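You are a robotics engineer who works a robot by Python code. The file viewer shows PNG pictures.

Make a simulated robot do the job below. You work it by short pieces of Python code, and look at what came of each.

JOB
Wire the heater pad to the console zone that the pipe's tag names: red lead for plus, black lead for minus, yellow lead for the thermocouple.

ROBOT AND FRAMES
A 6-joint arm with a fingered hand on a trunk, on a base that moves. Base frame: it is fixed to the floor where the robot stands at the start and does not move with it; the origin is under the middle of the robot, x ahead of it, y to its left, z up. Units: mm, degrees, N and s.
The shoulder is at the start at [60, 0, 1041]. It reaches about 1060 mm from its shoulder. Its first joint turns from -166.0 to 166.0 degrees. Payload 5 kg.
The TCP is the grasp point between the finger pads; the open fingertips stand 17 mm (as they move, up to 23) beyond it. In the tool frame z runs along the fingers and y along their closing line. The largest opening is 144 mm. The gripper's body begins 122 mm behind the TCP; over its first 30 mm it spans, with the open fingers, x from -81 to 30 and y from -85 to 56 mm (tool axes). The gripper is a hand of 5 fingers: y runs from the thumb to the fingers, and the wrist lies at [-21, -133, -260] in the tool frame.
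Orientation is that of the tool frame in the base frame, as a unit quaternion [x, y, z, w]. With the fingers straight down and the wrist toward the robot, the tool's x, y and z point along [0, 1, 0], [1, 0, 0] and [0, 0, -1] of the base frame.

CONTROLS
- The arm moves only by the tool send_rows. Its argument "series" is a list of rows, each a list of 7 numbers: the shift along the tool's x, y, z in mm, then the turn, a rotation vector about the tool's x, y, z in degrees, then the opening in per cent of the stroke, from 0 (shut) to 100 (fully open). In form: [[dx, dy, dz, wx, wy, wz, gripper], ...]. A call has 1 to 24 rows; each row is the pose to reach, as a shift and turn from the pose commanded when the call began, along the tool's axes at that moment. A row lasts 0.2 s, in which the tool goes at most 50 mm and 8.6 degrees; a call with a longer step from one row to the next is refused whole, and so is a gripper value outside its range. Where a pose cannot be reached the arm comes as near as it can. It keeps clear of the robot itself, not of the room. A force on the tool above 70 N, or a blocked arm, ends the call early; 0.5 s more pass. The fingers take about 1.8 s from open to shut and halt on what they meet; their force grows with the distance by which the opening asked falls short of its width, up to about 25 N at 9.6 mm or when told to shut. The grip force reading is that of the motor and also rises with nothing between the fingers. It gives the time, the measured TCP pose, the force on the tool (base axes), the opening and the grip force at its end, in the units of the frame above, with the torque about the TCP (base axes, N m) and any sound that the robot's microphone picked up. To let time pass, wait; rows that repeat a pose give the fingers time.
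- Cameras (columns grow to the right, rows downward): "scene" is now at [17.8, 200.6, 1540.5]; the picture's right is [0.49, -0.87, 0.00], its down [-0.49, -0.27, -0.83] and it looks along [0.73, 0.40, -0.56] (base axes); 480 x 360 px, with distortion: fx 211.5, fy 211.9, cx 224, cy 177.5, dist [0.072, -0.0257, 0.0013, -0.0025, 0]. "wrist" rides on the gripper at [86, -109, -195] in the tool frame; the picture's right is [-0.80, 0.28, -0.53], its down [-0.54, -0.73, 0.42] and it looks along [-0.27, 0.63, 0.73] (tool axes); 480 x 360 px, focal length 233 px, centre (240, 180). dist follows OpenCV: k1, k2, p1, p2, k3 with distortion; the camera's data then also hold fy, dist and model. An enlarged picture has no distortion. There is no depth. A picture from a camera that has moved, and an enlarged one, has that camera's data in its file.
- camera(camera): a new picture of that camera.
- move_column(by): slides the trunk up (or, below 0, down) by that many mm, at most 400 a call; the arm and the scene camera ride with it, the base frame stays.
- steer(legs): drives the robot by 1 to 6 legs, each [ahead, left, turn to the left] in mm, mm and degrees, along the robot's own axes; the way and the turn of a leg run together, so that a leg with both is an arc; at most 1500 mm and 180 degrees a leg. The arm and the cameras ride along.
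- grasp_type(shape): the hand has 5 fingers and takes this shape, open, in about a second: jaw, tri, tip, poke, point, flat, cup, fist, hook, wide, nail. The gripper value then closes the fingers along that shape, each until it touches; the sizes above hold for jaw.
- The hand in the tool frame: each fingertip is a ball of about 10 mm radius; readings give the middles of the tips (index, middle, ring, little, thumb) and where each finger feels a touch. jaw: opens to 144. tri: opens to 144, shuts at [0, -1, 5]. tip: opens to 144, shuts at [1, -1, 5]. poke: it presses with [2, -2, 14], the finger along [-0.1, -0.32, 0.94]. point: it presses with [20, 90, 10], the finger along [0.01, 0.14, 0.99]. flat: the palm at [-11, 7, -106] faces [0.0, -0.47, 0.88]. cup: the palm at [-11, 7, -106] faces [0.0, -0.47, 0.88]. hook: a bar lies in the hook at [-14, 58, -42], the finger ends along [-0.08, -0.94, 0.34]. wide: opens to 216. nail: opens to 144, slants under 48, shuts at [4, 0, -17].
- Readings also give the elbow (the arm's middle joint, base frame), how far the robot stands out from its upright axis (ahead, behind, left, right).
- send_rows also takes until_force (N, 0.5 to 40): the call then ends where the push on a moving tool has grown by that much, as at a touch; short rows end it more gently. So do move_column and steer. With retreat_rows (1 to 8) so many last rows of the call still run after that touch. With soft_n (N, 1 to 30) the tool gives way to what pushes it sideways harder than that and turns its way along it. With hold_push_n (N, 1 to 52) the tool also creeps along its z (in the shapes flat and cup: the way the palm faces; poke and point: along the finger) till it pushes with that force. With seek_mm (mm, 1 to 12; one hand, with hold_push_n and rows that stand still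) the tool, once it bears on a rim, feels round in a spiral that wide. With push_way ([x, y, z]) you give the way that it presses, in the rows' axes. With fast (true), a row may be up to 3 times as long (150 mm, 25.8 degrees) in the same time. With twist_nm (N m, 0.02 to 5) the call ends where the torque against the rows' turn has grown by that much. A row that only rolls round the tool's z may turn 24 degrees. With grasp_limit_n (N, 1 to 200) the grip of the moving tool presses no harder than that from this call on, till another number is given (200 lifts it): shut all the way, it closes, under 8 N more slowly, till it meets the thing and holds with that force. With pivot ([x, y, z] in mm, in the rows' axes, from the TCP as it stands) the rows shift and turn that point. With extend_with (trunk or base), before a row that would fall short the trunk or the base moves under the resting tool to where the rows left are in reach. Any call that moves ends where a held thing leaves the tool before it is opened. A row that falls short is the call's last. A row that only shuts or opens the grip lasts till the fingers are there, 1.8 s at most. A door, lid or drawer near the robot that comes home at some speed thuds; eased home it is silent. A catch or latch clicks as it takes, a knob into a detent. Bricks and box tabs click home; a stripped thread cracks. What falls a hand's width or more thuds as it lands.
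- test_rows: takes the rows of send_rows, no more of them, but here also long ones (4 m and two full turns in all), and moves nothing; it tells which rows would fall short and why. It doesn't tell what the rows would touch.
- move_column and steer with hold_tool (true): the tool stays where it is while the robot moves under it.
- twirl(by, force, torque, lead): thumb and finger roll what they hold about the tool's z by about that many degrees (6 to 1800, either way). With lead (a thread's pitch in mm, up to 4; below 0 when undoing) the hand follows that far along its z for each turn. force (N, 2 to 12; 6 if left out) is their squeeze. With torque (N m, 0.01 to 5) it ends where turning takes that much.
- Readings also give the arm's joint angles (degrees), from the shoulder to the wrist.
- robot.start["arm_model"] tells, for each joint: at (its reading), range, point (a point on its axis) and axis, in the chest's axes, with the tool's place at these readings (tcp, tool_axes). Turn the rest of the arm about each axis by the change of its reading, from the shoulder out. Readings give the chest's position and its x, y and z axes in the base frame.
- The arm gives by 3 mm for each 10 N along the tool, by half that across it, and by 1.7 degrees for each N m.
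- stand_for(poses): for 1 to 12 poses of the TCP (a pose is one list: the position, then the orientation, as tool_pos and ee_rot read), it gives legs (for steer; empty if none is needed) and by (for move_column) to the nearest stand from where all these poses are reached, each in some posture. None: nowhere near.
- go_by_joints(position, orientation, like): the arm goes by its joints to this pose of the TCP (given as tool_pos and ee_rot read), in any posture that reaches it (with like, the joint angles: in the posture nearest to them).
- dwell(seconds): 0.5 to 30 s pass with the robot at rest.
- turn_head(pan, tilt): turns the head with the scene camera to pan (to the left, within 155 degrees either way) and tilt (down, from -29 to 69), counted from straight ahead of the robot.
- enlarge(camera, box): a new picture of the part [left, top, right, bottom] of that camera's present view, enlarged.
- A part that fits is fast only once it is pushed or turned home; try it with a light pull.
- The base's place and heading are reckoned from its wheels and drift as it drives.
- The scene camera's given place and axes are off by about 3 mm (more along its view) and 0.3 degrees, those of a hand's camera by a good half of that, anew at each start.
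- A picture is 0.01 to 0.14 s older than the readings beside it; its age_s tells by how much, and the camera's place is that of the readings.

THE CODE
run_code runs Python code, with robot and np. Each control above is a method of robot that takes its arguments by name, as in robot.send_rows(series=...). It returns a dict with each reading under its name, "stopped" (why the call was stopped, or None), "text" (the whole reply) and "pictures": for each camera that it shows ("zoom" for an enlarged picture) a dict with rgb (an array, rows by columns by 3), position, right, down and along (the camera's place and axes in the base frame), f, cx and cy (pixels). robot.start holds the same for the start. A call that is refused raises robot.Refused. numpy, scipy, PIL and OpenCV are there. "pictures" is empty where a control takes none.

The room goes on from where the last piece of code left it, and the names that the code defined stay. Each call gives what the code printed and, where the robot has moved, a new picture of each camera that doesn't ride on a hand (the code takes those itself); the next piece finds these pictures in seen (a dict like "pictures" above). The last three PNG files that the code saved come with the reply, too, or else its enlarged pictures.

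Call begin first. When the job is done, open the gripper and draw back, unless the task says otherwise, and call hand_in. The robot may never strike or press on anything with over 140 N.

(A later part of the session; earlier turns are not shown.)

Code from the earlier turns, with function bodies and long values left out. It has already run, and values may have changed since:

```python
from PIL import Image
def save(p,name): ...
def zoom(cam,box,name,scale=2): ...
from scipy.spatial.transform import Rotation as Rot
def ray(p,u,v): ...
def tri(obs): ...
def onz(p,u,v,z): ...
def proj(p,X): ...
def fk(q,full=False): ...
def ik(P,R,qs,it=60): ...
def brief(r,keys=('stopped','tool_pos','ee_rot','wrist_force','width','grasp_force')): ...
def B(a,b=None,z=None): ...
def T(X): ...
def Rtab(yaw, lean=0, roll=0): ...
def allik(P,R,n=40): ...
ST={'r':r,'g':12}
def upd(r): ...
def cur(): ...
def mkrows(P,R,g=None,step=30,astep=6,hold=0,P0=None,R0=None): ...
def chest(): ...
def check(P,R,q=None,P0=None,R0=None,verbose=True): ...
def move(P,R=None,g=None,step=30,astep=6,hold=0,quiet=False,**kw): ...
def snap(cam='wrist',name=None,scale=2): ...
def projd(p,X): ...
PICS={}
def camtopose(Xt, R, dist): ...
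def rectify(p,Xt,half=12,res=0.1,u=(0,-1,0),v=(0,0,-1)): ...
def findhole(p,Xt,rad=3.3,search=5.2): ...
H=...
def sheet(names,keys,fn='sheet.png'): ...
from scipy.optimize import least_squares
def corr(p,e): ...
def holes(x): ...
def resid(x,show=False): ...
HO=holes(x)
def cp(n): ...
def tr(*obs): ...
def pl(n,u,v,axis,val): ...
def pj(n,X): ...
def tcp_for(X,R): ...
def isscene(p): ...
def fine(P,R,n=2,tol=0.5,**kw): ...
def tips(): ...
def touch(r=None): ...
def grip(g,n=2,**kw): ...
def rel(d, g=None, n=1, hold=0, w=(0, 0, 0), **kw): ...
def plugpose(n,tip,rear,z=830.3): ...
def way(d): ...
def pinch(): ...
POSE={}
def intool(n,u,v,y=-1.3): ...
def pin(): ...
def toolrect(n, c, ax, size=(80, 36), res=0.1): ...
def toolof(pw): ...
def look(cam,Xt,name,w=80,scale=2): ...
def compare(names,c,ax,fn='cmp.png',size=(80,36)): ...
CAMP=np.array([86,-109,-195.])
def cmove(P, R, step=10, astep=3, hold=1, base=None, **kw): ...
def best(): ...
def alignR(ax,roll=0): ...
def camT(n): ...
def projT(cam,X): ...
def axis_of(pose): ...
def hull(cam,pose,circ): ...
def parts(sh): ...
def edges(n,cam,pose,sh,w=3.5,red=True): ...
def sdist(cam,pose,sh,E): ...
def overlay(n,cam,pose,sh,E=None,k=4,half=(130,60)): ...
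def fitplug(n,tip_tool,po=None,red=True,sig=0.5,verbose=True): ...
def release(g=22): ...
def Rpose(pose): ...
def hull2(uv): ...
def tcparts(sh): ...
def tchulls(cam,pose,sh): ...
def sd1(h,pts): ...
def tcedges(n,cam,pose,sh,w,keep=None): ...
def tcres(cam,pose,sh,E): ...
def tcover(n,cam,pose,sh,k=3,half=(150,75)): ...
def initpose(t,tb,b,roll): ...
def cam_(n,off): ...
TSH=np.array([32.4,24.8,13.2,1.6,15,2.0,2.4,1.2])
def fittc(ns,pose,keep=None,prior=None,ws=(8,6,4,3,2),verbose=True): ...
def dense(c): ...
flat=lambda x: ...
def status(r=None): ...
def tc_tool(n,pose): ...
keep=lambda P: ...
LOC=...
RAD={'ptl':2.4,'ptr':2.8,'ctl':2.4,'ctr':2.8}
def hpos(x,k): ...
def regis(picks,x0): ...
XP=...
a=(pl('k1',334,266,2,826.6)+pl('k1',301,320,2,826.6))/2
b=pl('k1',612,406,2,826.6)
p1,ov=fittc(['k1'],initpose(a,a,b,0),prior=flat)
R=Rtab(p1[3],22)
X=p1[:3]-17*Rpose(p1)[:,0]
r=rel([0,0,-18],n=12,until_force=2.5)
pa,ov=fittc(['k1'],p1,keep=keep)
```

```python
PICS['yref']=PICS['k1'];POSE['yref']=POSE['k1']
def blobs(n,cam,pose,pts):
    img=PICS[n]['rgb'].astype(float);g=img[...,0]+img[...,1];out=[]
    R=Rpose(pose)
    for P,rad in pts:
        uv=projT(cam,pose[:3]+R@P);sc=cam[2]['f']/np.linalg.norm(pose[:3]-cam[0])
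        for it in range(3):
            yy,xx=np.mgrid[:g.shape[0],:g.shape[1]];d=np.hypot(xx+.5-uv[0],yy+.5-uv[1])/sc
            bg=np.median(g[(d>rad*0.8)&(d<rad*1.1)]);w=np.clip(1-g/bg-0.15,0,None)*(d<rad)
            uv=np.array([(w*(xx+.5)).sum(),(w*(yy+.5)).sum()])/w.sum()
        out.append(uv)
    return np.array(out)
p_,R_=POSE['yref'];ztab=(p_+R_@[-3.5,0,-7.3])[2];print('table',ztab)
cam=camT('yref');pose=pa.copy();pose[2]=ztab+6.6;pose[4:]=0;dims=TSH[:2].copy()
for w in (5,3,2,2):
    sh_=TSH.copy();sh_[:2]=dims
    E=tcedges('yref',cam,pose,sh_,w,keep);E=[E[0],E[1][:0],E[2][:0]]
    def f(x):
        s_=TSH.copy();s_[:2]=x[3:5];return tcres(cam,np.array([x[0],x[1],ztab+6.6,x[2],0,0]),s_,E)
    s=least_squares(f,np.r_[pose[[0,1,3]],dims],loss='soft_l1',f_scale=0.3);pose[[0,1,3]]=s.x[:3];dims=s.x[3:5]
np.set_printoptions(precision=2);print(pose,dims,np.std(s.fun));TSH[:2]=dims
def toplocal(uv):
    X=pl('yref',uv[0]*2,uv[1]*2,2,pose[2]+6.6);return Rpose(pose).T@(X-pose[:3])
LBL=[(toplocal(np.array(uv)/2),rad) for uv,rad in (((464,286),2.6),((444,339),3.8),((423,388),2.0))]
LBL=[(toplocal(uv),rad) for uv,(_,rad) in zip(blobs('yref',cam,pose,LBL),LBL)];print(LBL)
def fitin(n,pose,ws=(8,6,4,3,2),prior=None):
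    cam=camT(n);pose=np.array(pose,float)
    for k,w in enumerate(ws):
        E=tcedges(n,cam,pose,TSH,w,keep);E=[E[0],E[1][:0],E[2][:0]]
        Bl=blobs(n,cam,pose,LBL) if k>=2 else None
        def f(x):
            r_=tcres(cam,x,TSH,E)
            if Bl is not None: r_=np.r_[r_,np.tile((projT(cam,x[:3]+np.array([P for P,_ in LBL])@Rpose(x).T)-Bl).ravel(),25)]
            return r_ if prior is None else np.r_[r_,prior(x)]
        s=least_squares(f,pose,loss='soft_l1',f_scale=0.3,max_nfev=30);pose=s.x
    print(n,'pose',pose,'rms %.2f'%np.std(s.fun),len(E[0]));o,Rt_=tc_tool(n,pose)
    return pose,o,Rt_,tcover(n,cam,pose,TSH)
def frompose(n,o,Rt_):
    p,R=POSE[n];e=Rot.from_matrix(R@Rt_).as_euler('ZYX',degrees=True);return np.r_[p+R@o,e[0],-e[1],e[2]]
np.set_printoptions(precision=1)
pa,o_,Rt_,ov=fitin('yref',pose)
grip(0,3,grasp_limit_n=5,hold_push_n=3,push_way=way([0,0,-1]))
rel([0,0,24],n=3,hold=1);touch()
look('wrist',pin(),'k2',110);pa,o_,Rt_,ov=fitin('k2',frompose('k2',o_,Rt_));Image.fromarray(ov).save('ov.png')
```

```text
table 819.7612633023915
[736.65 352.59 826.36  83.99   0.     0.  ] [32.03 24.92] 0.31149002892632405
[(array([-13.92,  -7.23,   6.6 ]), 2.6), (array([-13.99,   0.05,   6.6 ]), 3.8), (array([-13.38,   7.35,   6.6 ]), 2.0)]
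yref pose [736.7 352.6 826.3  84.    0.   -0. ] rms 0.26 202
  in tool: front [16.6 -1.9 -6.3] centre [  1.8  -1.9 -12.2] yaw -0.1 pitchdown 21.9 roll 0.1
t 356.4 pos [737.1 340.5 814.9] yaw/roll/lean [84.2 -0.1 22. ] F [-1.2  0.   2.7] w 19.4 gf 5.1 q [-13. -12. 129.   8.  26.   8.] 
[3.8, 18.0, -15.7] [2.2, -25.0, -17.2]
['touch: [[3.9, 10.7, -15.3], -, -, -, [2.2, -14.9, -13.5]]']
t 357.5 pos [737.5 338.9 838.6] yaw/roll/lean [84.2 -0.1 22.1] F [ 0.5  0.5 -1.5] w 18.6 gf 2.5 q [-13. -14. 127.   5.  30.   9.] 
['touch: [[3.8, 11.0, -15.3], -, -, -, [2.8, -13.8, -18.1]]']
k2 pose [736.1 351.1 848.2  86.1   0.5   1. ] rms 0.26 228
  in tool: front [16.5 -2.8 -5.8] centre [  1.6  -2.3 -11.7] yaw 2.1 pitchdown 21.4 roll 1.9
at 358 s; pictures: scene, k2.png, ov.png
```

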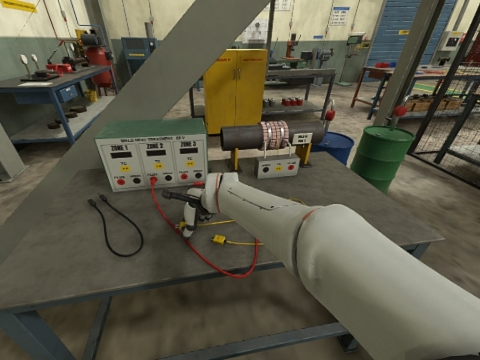

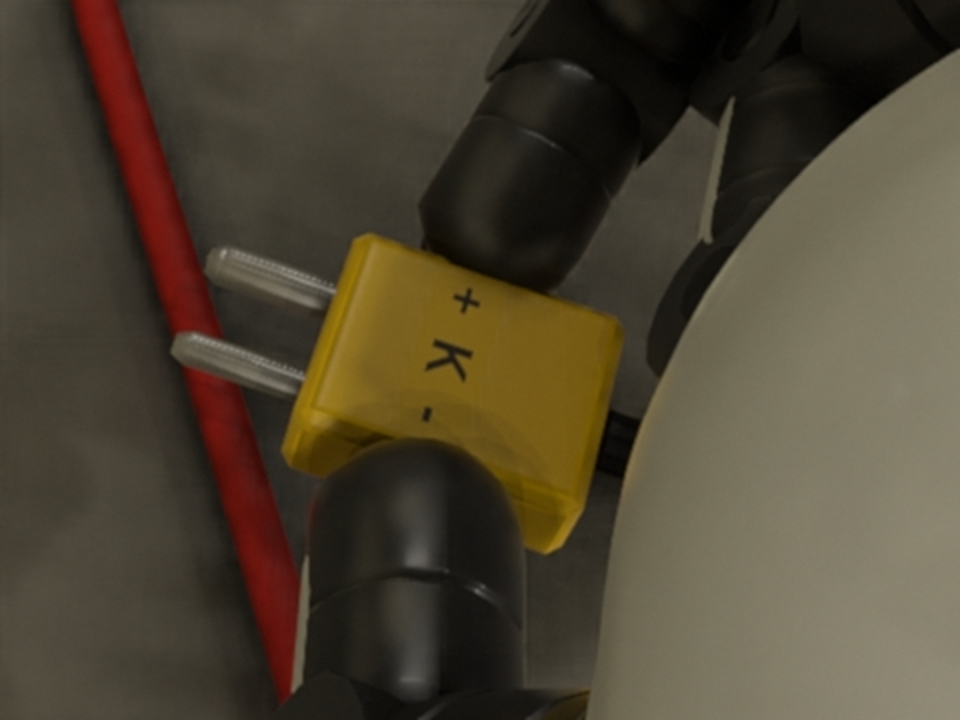

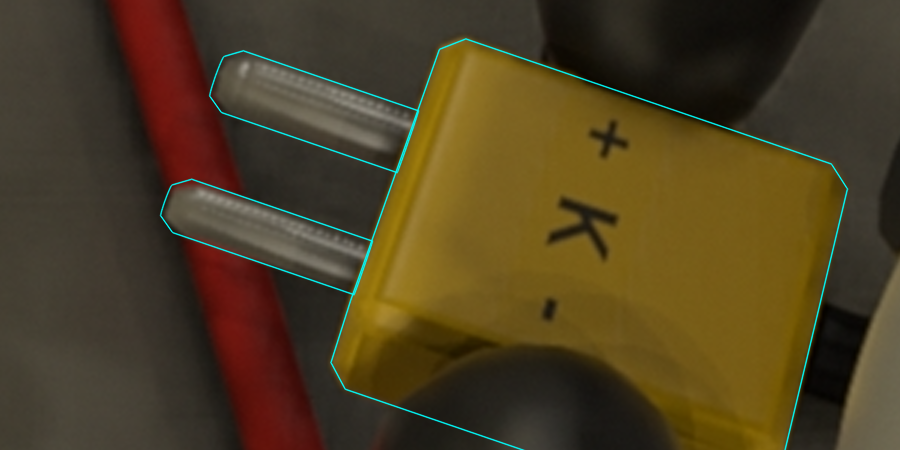

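```python
for X_,yw in (([800,270,920],65),([870,100,970],40),([880,-120,980],15)):
    R=Rtab(yw,22);r=cmove(tcp_for(X_,R),R,step=14,astep=4,hold=0)
    if r['stopped']:break
touch();snap('wrist','w.png');look('scene',[800,50,830],'k3',260)
```

```text
t 359.8 pos [803.9 274.  905.8] yaw/roll/lean [64.9  0.4 22.2] F [ 0.5 -0.1 -0.7] w 18.6 gf 3.2 q [-10. -10. 114. -19.  41.  37.] 
t 363.5 pos [870.8 101.7 956.4] yaw/roll/lean [40.  -0.3 21.9] F [-0.3  0.1 -1.1] w 18.6 gf 3.0 q [  4.  -2.  98. -33.  52.  49.] 
t 368.1 pos [ 881.5 -118.7  965.5] yaw/roll/lean [15.3  0.4 22.1] F [ 0.4 -0.1 -0.4] w 18.6 gf 2.9 q [ 21.  10.  83. -39.  59.  54.] 
['touch: [[3.9, 11.5, -16.0], -, -, -, [2.9, -13.8, -18.1]]']
at 369 s; pictures: scene, w.png, k3.png
```

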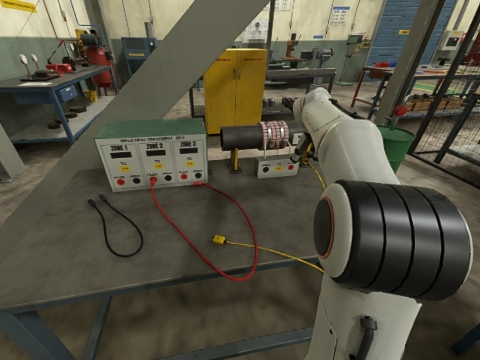

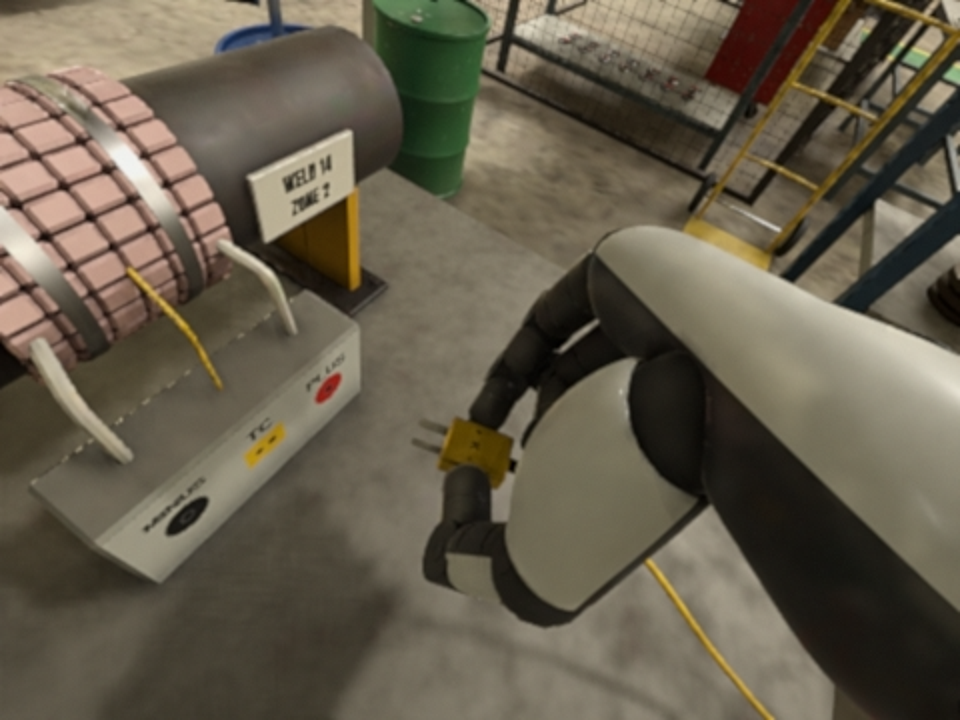

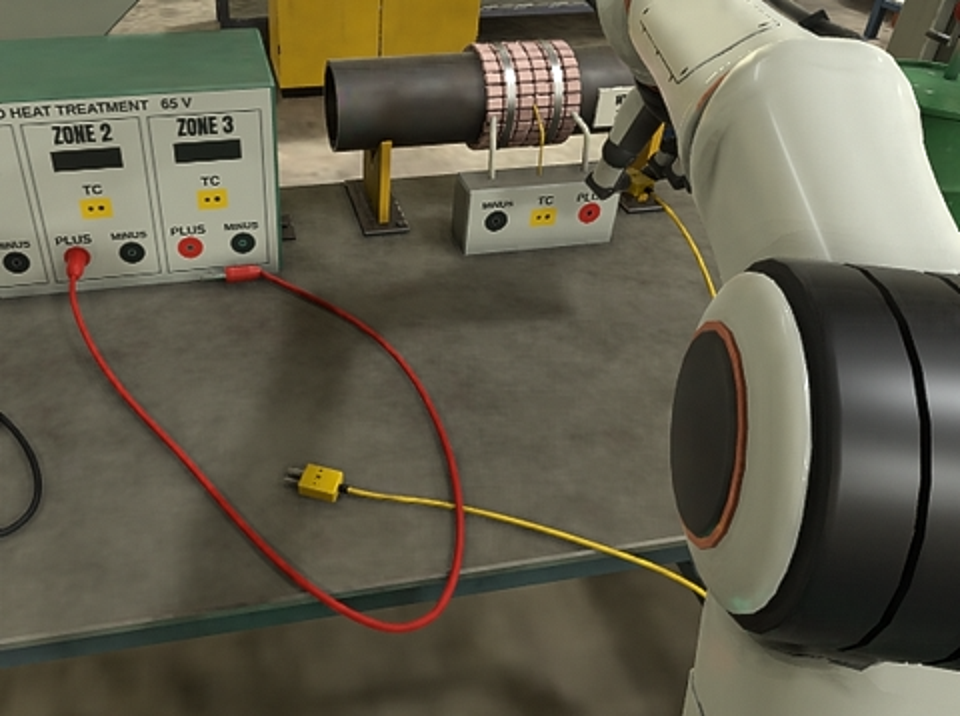

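```python
HT=(HO['ptl']+HO['ptr'])/2
def tcgoal(Hc,gap,o,Rt_,yaw=0):
    R=Rot.from_euler('z',yaw,degrees=True).as_matrix()@Rt_.T
    return Hc-[15+gap,0,0]-R@o,R
look('wrist',pin(),'k2',110);pa,o_,Rt_,ov=fitin('k2',frompose('k2',o_,Rt_))
P,R=tcgoal(HT,14,o_,Rt_,XP[3]);ok,q=check(P,R)
cmove(P+[-20,0,10],R,step=12,hold=0);cmove(P,R,step=8);touch()
look('wrist',pin()+[18,0,0],'k2',120);pa,o_,Rt_,ov=fitin('k2',frompose('k2',o_,Rt_));Image.fromarray(ov).save('ov.png')
print(HT,[findhole(cp('k2'),HO[k],H[k][1])[3] for k in ('ptl','ptr')])
snap('wrist','w.png')
```

```text
k2 pose [ 894.1 -115.   975.8   17.1    2.6    1.4] rms 0.44 224
  in tool: front [16.2 -1.8 -4.6] centre [ 1.1 -1.4 -9.9] yaw 1.9 pitchdown 19.4 roll 1.6
path ok True end q [ 10.   30.3  70.2 -60.6  72.   82.5] max step 2.5
t 371.8 pos [947.8 -92.  863.6] yaw/roll/lean [-2.2 -0.8 19.7] F [0.1 0.4 0. ] w 18.6 gf 3.0 q [ 10.  26.  75. -60.  71.  83.] 
t 372.9 pos [968.  -93.  854.5] yaw/roll/lean [-2.1 -0.9 19.5] F [ 0.2 -1.  -0.4] w 18.6 gf 2.6 q [ 10.  30.  70. -60.  72.  82.] 
['touch: [[3.4, 11.0, -16.1], -, -, -, [2.5, -14.0, -18.2]]']
k2 pose [980.4 -93.1 863.   -0.1   0.4   0.5] rms 0.49 204
  in tool: front [16.2 -1.8 -4.4] centre [ 1.1 -1.3 -9.6] yaw 2.2 pitchdown 19.1 roll 2.2
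[1010.1  -91.8  864. ] [array([1010.1,  -83.5,  860.5]), array([1010.1,  -99.9,  859.5])]
at 373 s; pictures: scene, k2.png, ov.png, w.png
```

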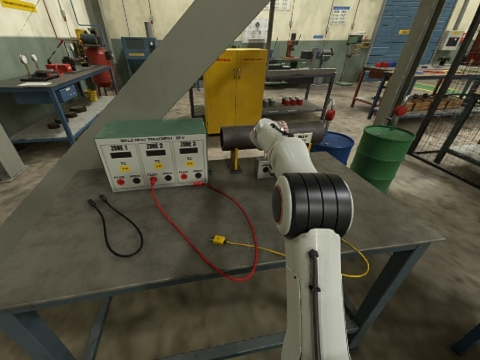

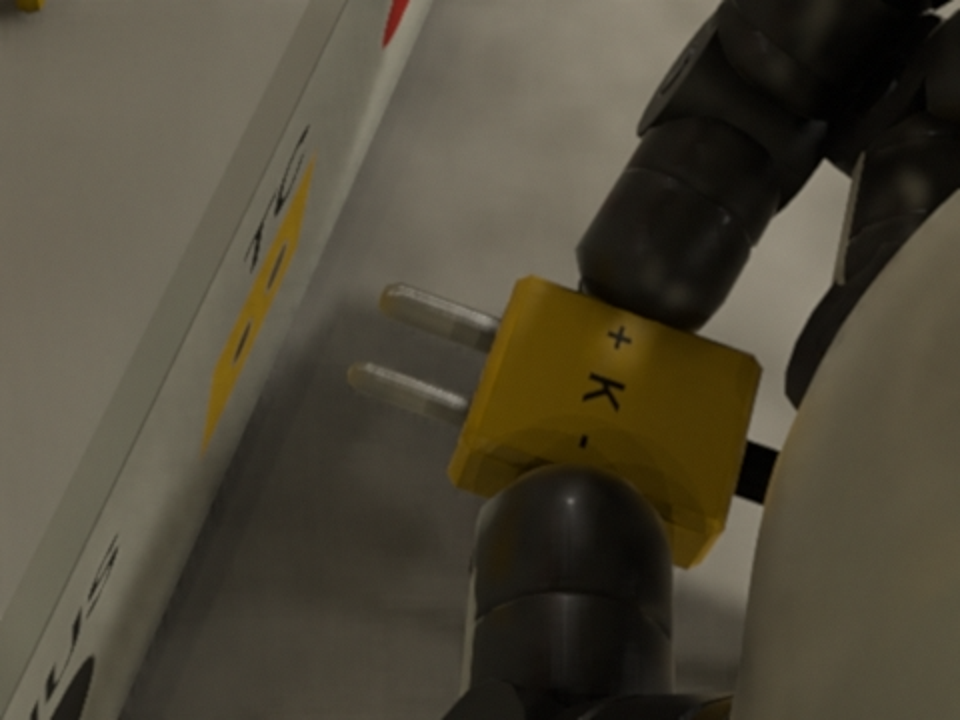

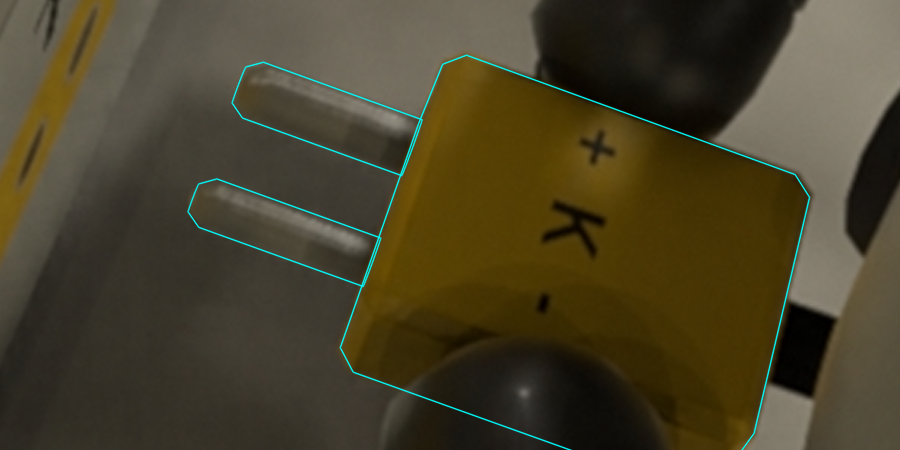

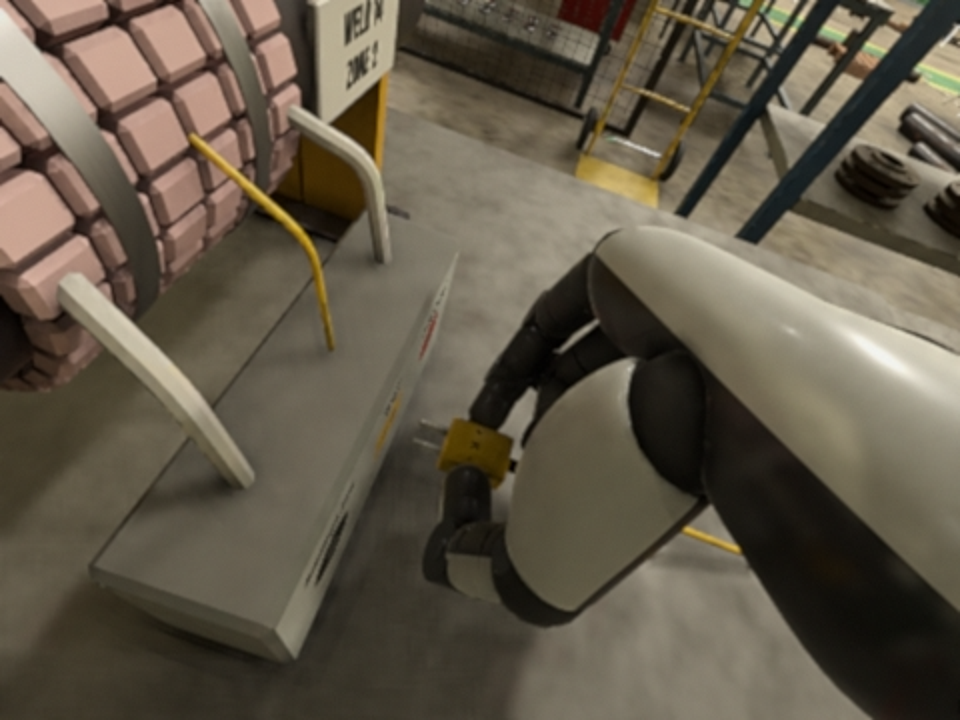

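```python
RAYT=np.array([2,-2,-12.])-CAMP;RAYT/=np.linalg.norm(RAYT)
def fitin(n,pose,cref,ws=(8,6,4,3,2),sig=0.3):
    cam=camT(n);pose=np.r_[pose[:6],0];p,R=POSE[n]
    for k,w in enumerate(ws):
        E=tcedges(n,cam,pose[:6],TSH,w,keep);E=[E[0],E[1][:0],E[2][:0]]
        Bl=blobs(n,cam,pose[:6],LBL) if k>=2 else None
        def f(x):
            r_=tcres(cam,x[:6],TSH,E)-x[6]
            if Bl is not None: r_=np.r_[r_,np.tile((projT(cam,x[:3]+np.array([P for P,_ in LBL])@Rpose(x).T)-Bl).ravel(),25)]
            c=R.T@(x[:3]-16*Rpose(x)[:,0]-p)
            return np.r_[r_,np.full(20,(c-cref)@RAYT*0.3/sig)]
        s=least_squares(f,pose,loss='soft_l1',f_scale=0.3,max_nfev=30);pose=s.x
    print(n,'pose',pose[:6],'dil %.2f rms %.2f'%(pose[6],np.std(s.fun)),len(E[0]));o,Rt_=tc_tool(n,pose)
    return pose[:6],o,Rt_,tcover(n,cam,pose[:6],TSH)
CREF=np.array([1.6,-2.3,-11.7])
pa,o_,Rt_,ov=fitin('k2',pa,CREF)
look('wrist',HT,'k3',200)
print(POSE['k3'][0],cur()[0])
for k in HO:
    if k[0]=='p': print(k,pj('k3',HO[k]),pj('k2',HO[k]))
```

```text
k2 pose [980.6 -91.9 865.2   0.    0.6   0.4] dil -0.49 rms 0.44 207
  in tool: front [17.1 -3.  -6.4] centre [  2.   -2.4 -11.6] yaw 2.3 pitchdown 18.9 roll 2.1
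[966.5 -94.5 853.5] [968.  -93.  854.5]
pm [332.8 647.8] [ 18.6 791.8]
pp [566.7 141.3] [408.5 -52.5]
ptl [459.2 374.1] [229.3 335.6]
ptr [480. 329.] [264.  260.4]
at 373 s; pictures: k3.png
```

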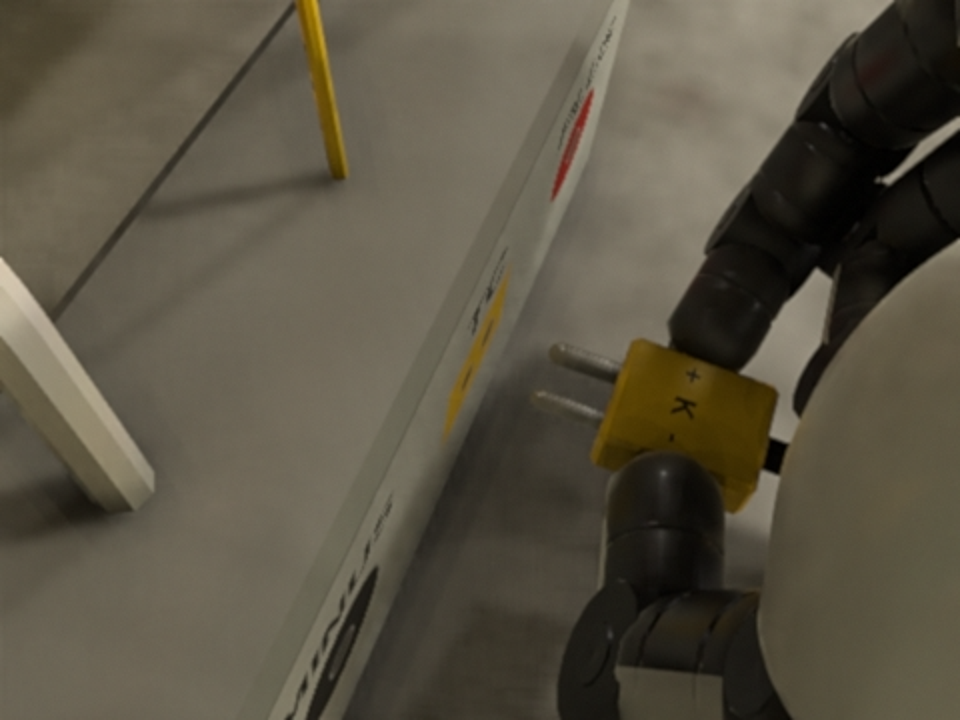

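```python
def shiftfit(picks):
    def f(d): return np.r_[np.concatenate([(pj(n,HO[k]+d)-[u,v])/1.0 for n,k,u,v in picks]),d/1.5]
    s=least_squares(f,np.zeros(3));print('panel shift',s.x,'res',s.fun[:-3]);return s.x
d=shiftfit([('k3','pm',342,652),('k3','pp',573,145),('k2','ptl',242,342),('k2','ptr',277,267)])
tipc=pa[:3]+15*Rpose(pa)[:,0];err=HT+d-tipc;print('hole - tips',err)
rel(err-[4,0,0],n=3,hold=1)
look('wrist',pin()+[18,0,0],'k2',110);pa,o_,Rt_,ov=fitin('k2',frompose('k2',o_,Rt_),CREF)
Rp=Rpose(pa)
for y in (5.5,-5.5): print(pj('k2',pa[:3]+Rp@[15,y,0]),pj('k2',pa[:3]+Rp@[19,y,0]))
```

```text
panel shift [-1.7  0.  -0.4] res [ 0.2  0.   0.1 -0.1  0.2  0.1 -0.5 -0.1]
hole - tips [12.8  0.1 -1.7]
t 374.2 pos [976.2 -94.  853.3] yaw/roll/lean [-2.1 -0.8 19.6] F [ 0.3 -0.6  0.2] w 18.6 gf 3.2 q [ 10.  32.  68. -60.  72.  82.] 
k2 pose [990.3 -92.3 863.1  -0.1   0.1   0.5] dil -0.47 rms 0.41 225
  in tool: front [17.  -3.  -6.3] centre [  1.9  -2.4 -11.6] yaw 2.2 pitchdown 19.3 roll 2.2
[318.1 381. ] [283.  368.4]
[351.7 298.1] [317.7 285.8]
at 374 s; pictures: scene, k2.png
```

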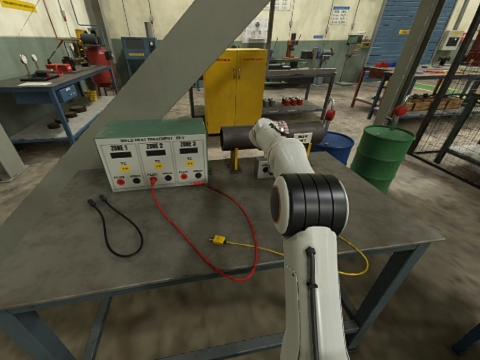

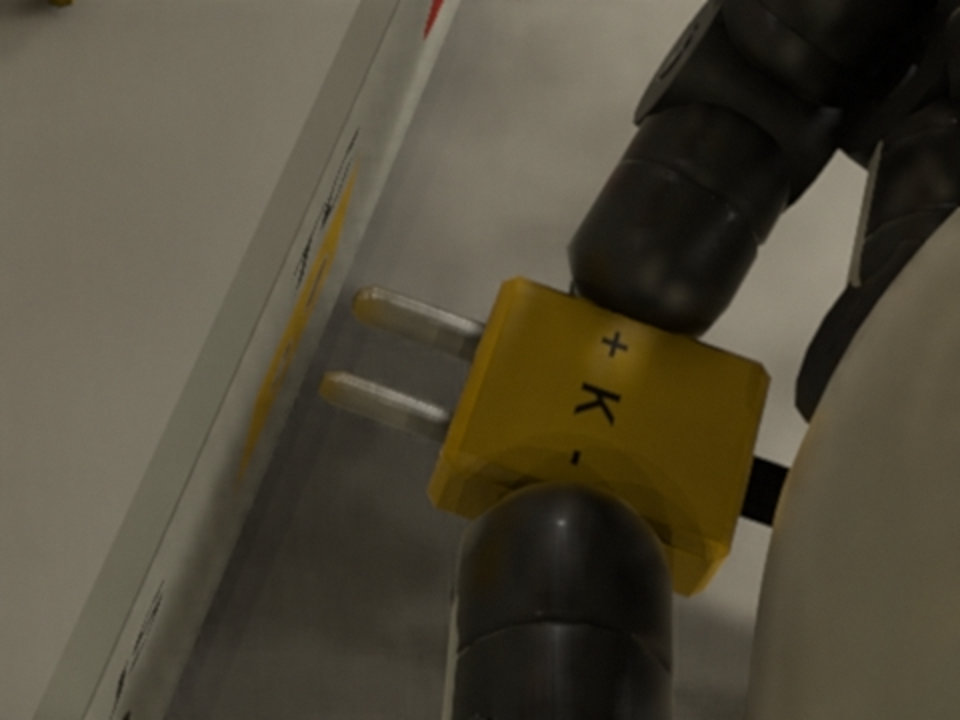

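```python
r=rel([12,-0.2,0.1],n=12,until_force=3,grasp_limit_n=8);touch()
look('wrist',pin()+[18,0,0],'k2',110);pa,o2,Rt2,ov=fitin('k2',frompose('k2',o_,Rt_),CREF)
```

```text
t 377.3 pos [987.5 -93.4 852.8] yaw/roll/lean [-2.  -0.9 19.7] F [-0.  -0.1  0.3] w 18.5 gf 7.6 q [ 10.  34.  65. -60.  74.  81.] STOP:stopped in row 12: the force on the tool changed by as much as was asked; the commanded pose now lies on the row's line, as far along as the tool got
['touch: [[4.3, 10.3, -16.4], -, -, -, [2.7, -14.2, -16.9]]']
k2 pose [1001.7  -91.4  864.1    1.4   -1.4    0. ] dil -0.40 rms 0.58 223
  in tool: front [16.6 -3.3 -6.1] centre [  1.7  -2.3 -11.8] yaw 3.7 pitchdown 20.9 roll 2.2
at 377 s; pictures: scene, k2.png
```

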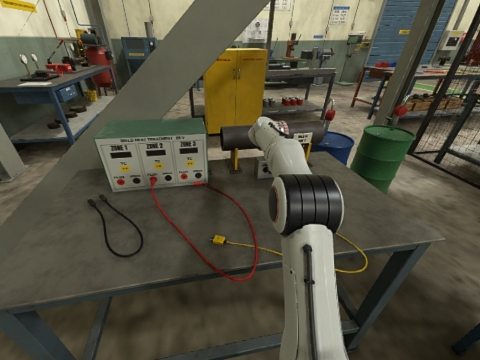

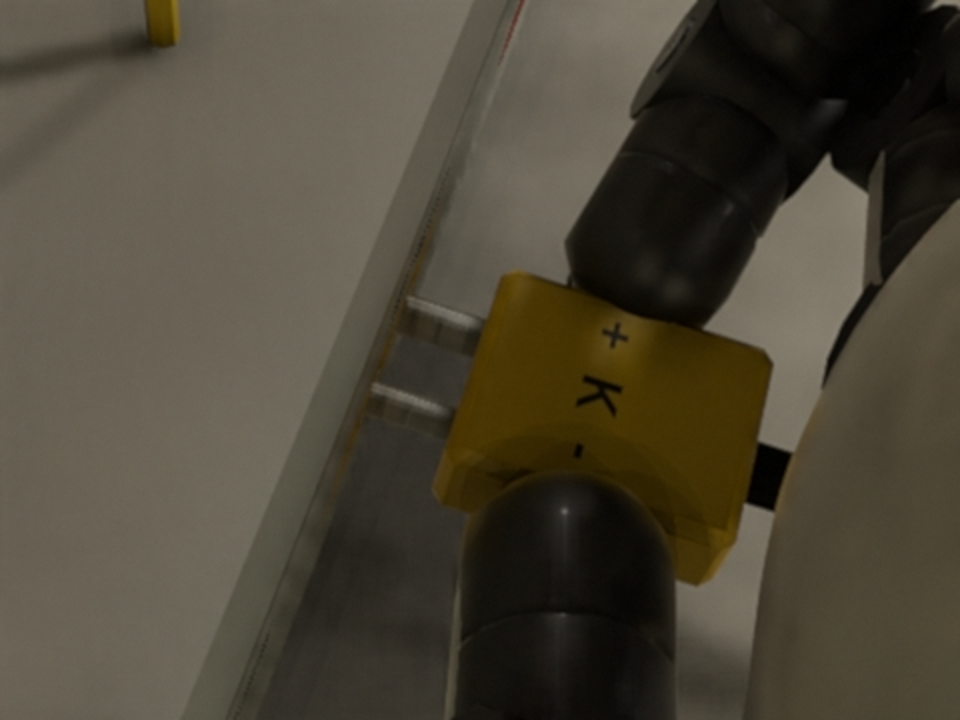

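```python
r=rel([12,0,0],n=12,hold=2,until_force=13,grasp_limit_n=20);touch()
look('wrist',pin()+[18,0,0],'k2',110)
```

```text
t 380.4 pos [993.9 -94.5 854.2] yaw/roll/lean [-2.2 -0.8 19.8] F [-3.9  0.1  0.5] w 16.8 gf 20.2 q [ 10.  35.  63. -60.  74.  80.] STOP:stopped in row 13: the force on the tool changed by as much as was asked; the commanded pose now lies on the row's line, as far along as the tool got
['touch: [[2.8, 11.0, -13.4], -, -, -, [2.2, -13.9, -16.4]]']
at 380 s; pictures: scene, k2.png
```

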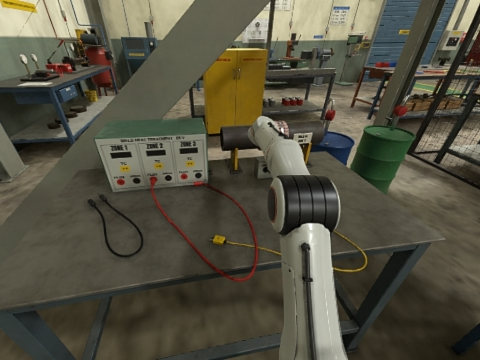

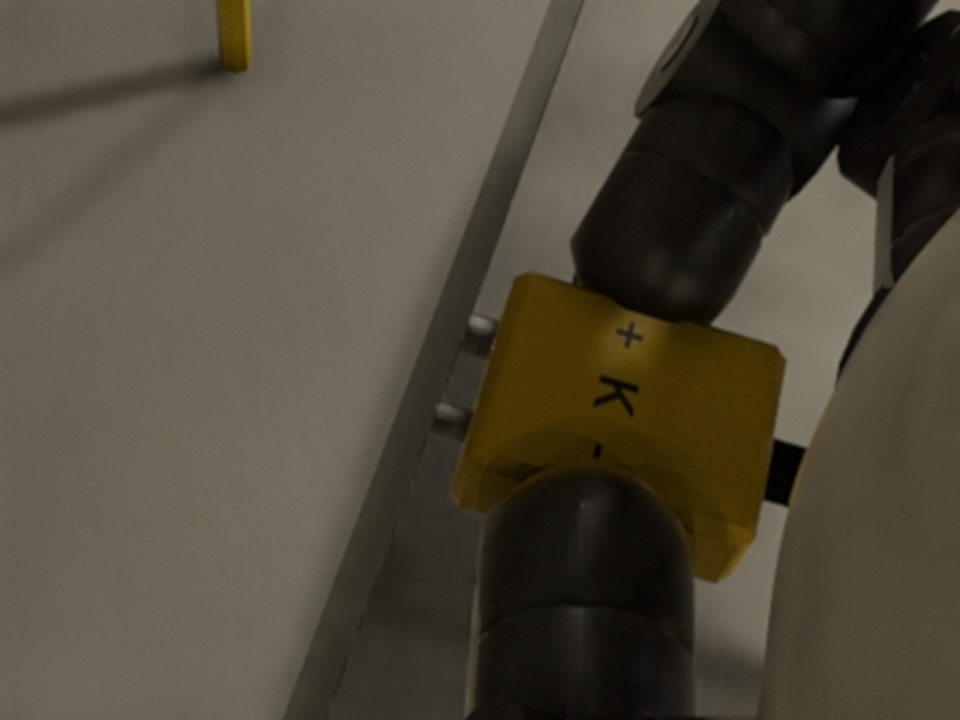

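```python
r=rel([9,0,0],n=9,hold=2,until_force=18,grasp_limit_n=25);touch()
look('wrist',pin()+[18,0,0],'k2',110)
```

```text
t 382.7 pos [999.5 -94.3 853.4] yaw/roll/lean [-2.5 -0.7 19.9] F [-17.8   3.3  -0.1] w 17.8 gf 25.0 q [ 10.  36.  61. -60.  75.  80.] 
  !! heard: snap
['touch: [[0.9, 10.6, -13.2], -, -, -, [-1.0, -13.9, -15.0]]', 'heard: snap']
at 383 s; pictures: scene, k2.png
```

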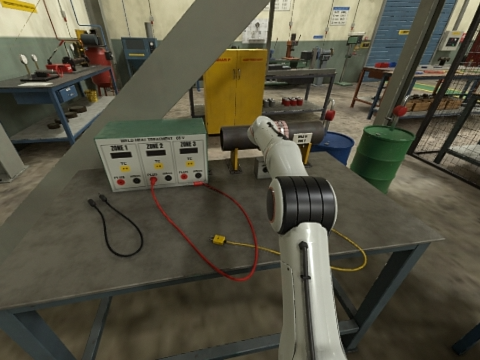

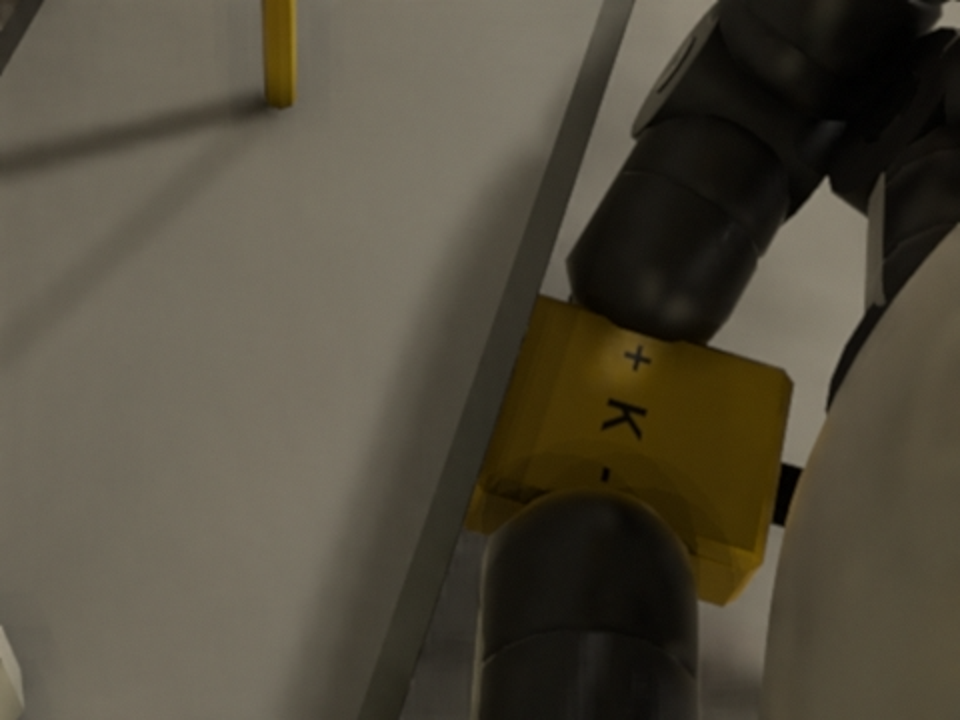

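```python
def tug(target=1.8):
    for i in range(10):
        Fa=T(ST['r'].get('mean force',ST['r']['wrist_force']))[0]
        if Fa>=target:break
        st=float(np.clip((target+0.4-Fa)*0.3,0.6,4))
        rel([-st,0,0],n=2,hold=3)
    rel([0.8,0,0],n=1,hold=1)
tug()
release(26)
rel([-12,0,30],n=4,until_force=5)
rel([-50,0,25],n=4)
look('wrist',HT-[15,0,0],'k2',110)
```

```text
t 383.8 pos [999.2 -94.2 853.6] yaw/roll/lean [-2.4 -0.7 19.8] F [-7.1  1.3 -0.7] w 17.8 gf 25.0 q [ 10.  36.  62. -60.  75.  80.] 
t 384.9 pos [997.6 -94.5 853.5] yaw/roll/lean [-2.2 -0.8 19.7] F [1.7 1.9 0.6] w 17.6 gf 25.0 q [ 10.  36.  62. -60.  75.  80.] 
t 386.0 pos [997.4 -94.6 853.5] yaw/roll/lean [-2.1 -1.  19.7] F [3.7 1.9 0.5] w 17.6 gf 24.9 q [ 10.  36.  62. -60.  75.  80.] 
t 386.9 pos [997.6 -94.5 853.5] yaw/roll/lean [-2.2 -0.8 19.7] F [0.5 0.4 0.8] w 17.7 gf 13.7 q [ 10.  36.  62. -60.  75.  80.] 
t 388.8 pos [997.3 -94.4 853.5] yaw/roll/lean [-2.3 -0.8 19.7] F [0.1 0.  0.2] w 38.1 gf 0.0 q [ 10.  36.  62. -60.  75.  80.] 
[]
t 390.5 pos [984.5 -95.1 885. ] yaw/roll/lean [-2.2 -0.8 19.7] F [ 0.2  1.3 -0.1] w 38.1 gf 0.1 q [ 10.  33.  62. -60.  77.  77.] 
t 391.7 pos [936.9 -95.4 908.1] yaw/roll/lean [-2.3 -0.8 19.9] F [-1.1 -0.1 -0.1] w 38.1 gf 0.0 q [ 11.  24.  72. -60.  75.  78.]
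at 392 s; pictures: scene, k2.png
```

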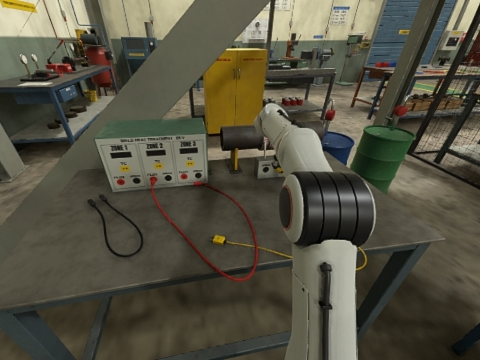

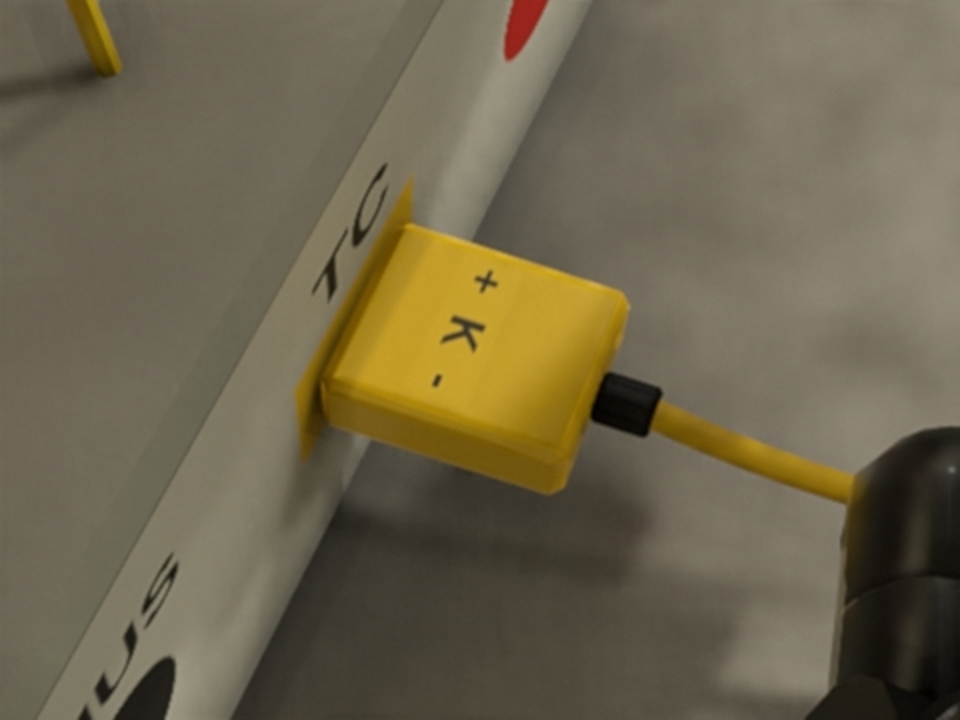

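```python
R=Rtab(50,15);cmove([880,0,950],Rtab(30,15),step=25);cmove([900,150,900],R,step=25)
look('wrist',[970,230,830],'k1',200);look('scene',[970,230,830],'k3',100)
```

```text
t 394.3 pos [879.3   0.  951.1] yaw/roll/lean [29.8 -0.1 15. ] F [ 0.3  0.1 -0.9] w 38.1 gf 0.0 q [ 10.   6.  88. -41.  62.  47.] 
t 396.7 pos [899.4 154.9 899.6] yaw/roll/lean [50.1  0.1 15.2] F [-0.6 -0.2  0.3] w 38.1 gf 0.0 q [ -1.   6.  95. -33.  50.  44.]
at 397 s; pictures: scene, k1.png, k3.png
```

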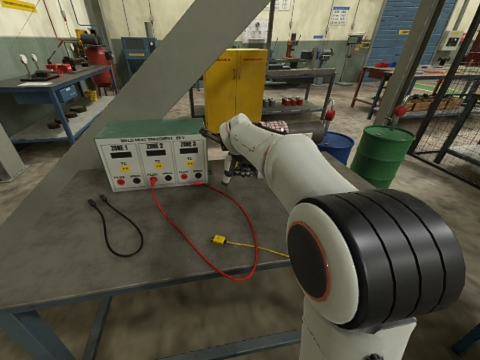

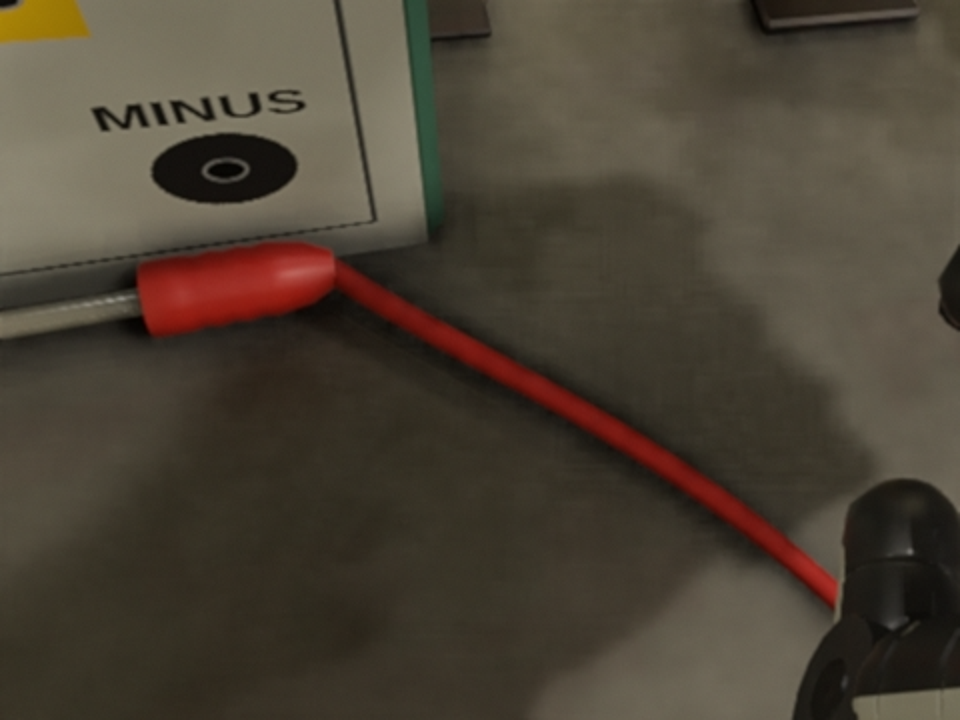

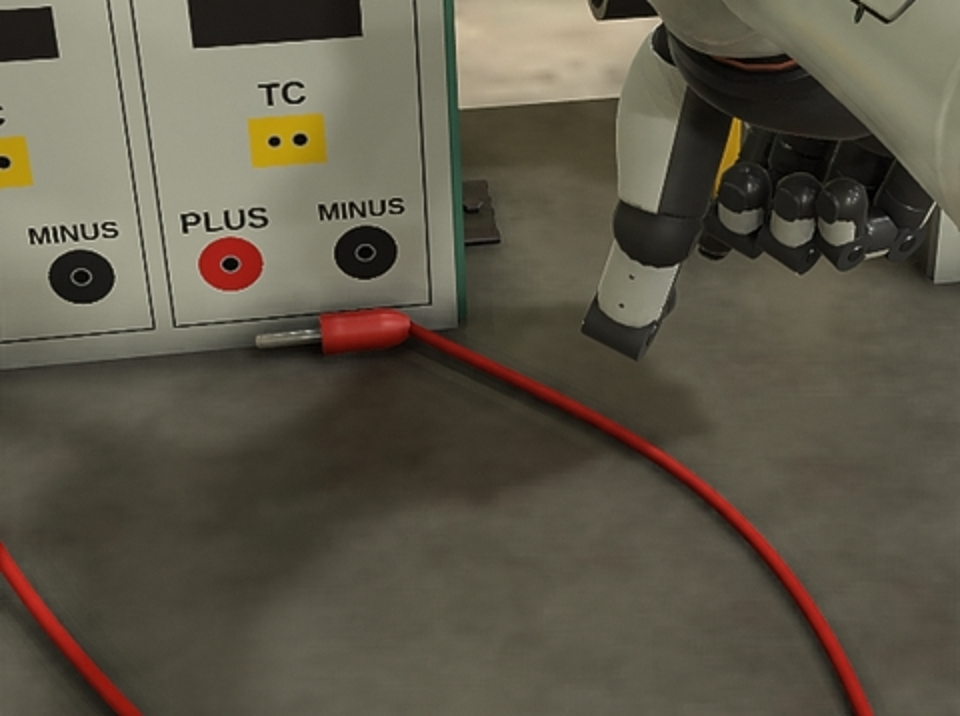

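```python
D1=dense(np.array([(335,272),(400,313),(480,357),(560,401),(640,449),(720,502),(780,547),(838,594)],float))
for u,v in [(412,327),(450,346),(490,366),(530,386),(580,411),(630,439),(680,472)]:
    b_=min((tr(('k1',a,b),('k3',u,v))[1][0],i) for i,(a,b) in enumerate(D1))
    print(tr(('k1',*D1[b_[1]]),('k3',u,v)))
print('corner',pl('k1',428,241,2,820),pl('k3',459,328,2,820))
```

```text
(array([999. , 256.1, 830.7]), [0.03, 0.03])
(array([982.3, 240.6, 829.7]), [0.05, 0.05])
(array([967.1, 224.4, 827.2]), [0.0, 0.0])
(array([951.9, 208.6, 825. ]), [0.01, 0.01])
(array([930.8, 189.7, 824.2]), [0.03, 0.03])
(array([908.4, 171.8, 823.3]), [0.01, 0.01])
(array([887.7, 154.9, 818.8]), [0.74, 0.74])
corner [1012.1  234.6  820. ] [1010.6  233.7  820. ]
at 397 s; pictures: none, as the robot has not moved
```

```python
R=Rtab(45,18);X=np.array([975,232.5,829.5])
grip(15,5)
ok,q=check(tcp_for(X+[0,0,30],R),R)
cmove(tcp_for(X+[-10,-10,40],R),R,step=20);cmove(tcp_for(X+[0,0,16],R),R,until_force=3)
r=rel([0,0,-20],n=12,until_force=2.5);touch()
look('wrist',X,'k1',120)
grip(0,3,grasp_limit_n=4,hold_push_n=2,push_way=way([0,0,-1]))
look('wrist',X,'k2',120)
rel([-25,-15,3],n=8,until_force=3);touch()
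look('wrist',X,'k3',200)
```

```text
t 398.6 pos [898.9 152.2 898.7] yaw/roll/lean [50.1  0.1 15.2] F [ 0.2 -0.2 -0. ] w 20.8 gf 0.0 q [ -1.   6.  95. -33.  50.  43.] 
[3.7, 21.2, -15.0] [3.5, -22.4, -18.4]
[]
path ok True end q [-10.1  20.6  85.1 -44.2  49.9  65. ] max step 1.6
t 400.3 pos [966.1 224.9 853.8] yaw/roll/lean [45.  -0.2 18. ] F [ 0.7 -0.4  0. ] w 20.9 gf 0.0 q [ -9.  18.  87. -43.  50.  64.] 
t 401.9 pos [977.7 234.2 834. ] yaw/roll/lean [45.2  0.2 18.4] F [ 0.7 -0.6 -0.7] w 20.9 gf 0.0 q [-10.  21.  87. -44.  48.  66.] 
t 405.1 pos [978.8 234.7 814.2] yaw/roll/lean [45.3  0.2 18.4] F [-0.2  0.4  0.5] w 21.2 gf 0.0 q [-10.  21.  88. -45.  45.  69.] STOP:stopped in row 12: the force on the tool changed by as much as was asked; the commanded pose now lies on the row's line, as far along as the tool got
['touch: [[-3.1, 13.2, -7.0], -, -, -, -]']
t 407.0 pos [978.4 234.7 814.2] yaw/roll/lean [45.3  0.2 18.4] F [-0.4 -0.4  2.9] w 0.0 gf 4.0 q [-10.  21.  88. -45.  45.  69.] 
[5.8, 9.0, -14.7] [3.8, -13.6, -18.3]
['touch: [-, -, -, -, [-2.7, -5.5, -5.9]]']
t 409.0 pos [952.  221.1 817.1] yaw/roll/lean [45.3  0.2 18.4] F [-0.2  0.1 -0.4] w 0.0 gf 3.2 q [ -9.  17.  94. -44.  43.  70.] 
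[]
at 409 s; pictures: scene, k1.png, k2.png, k3.png
```

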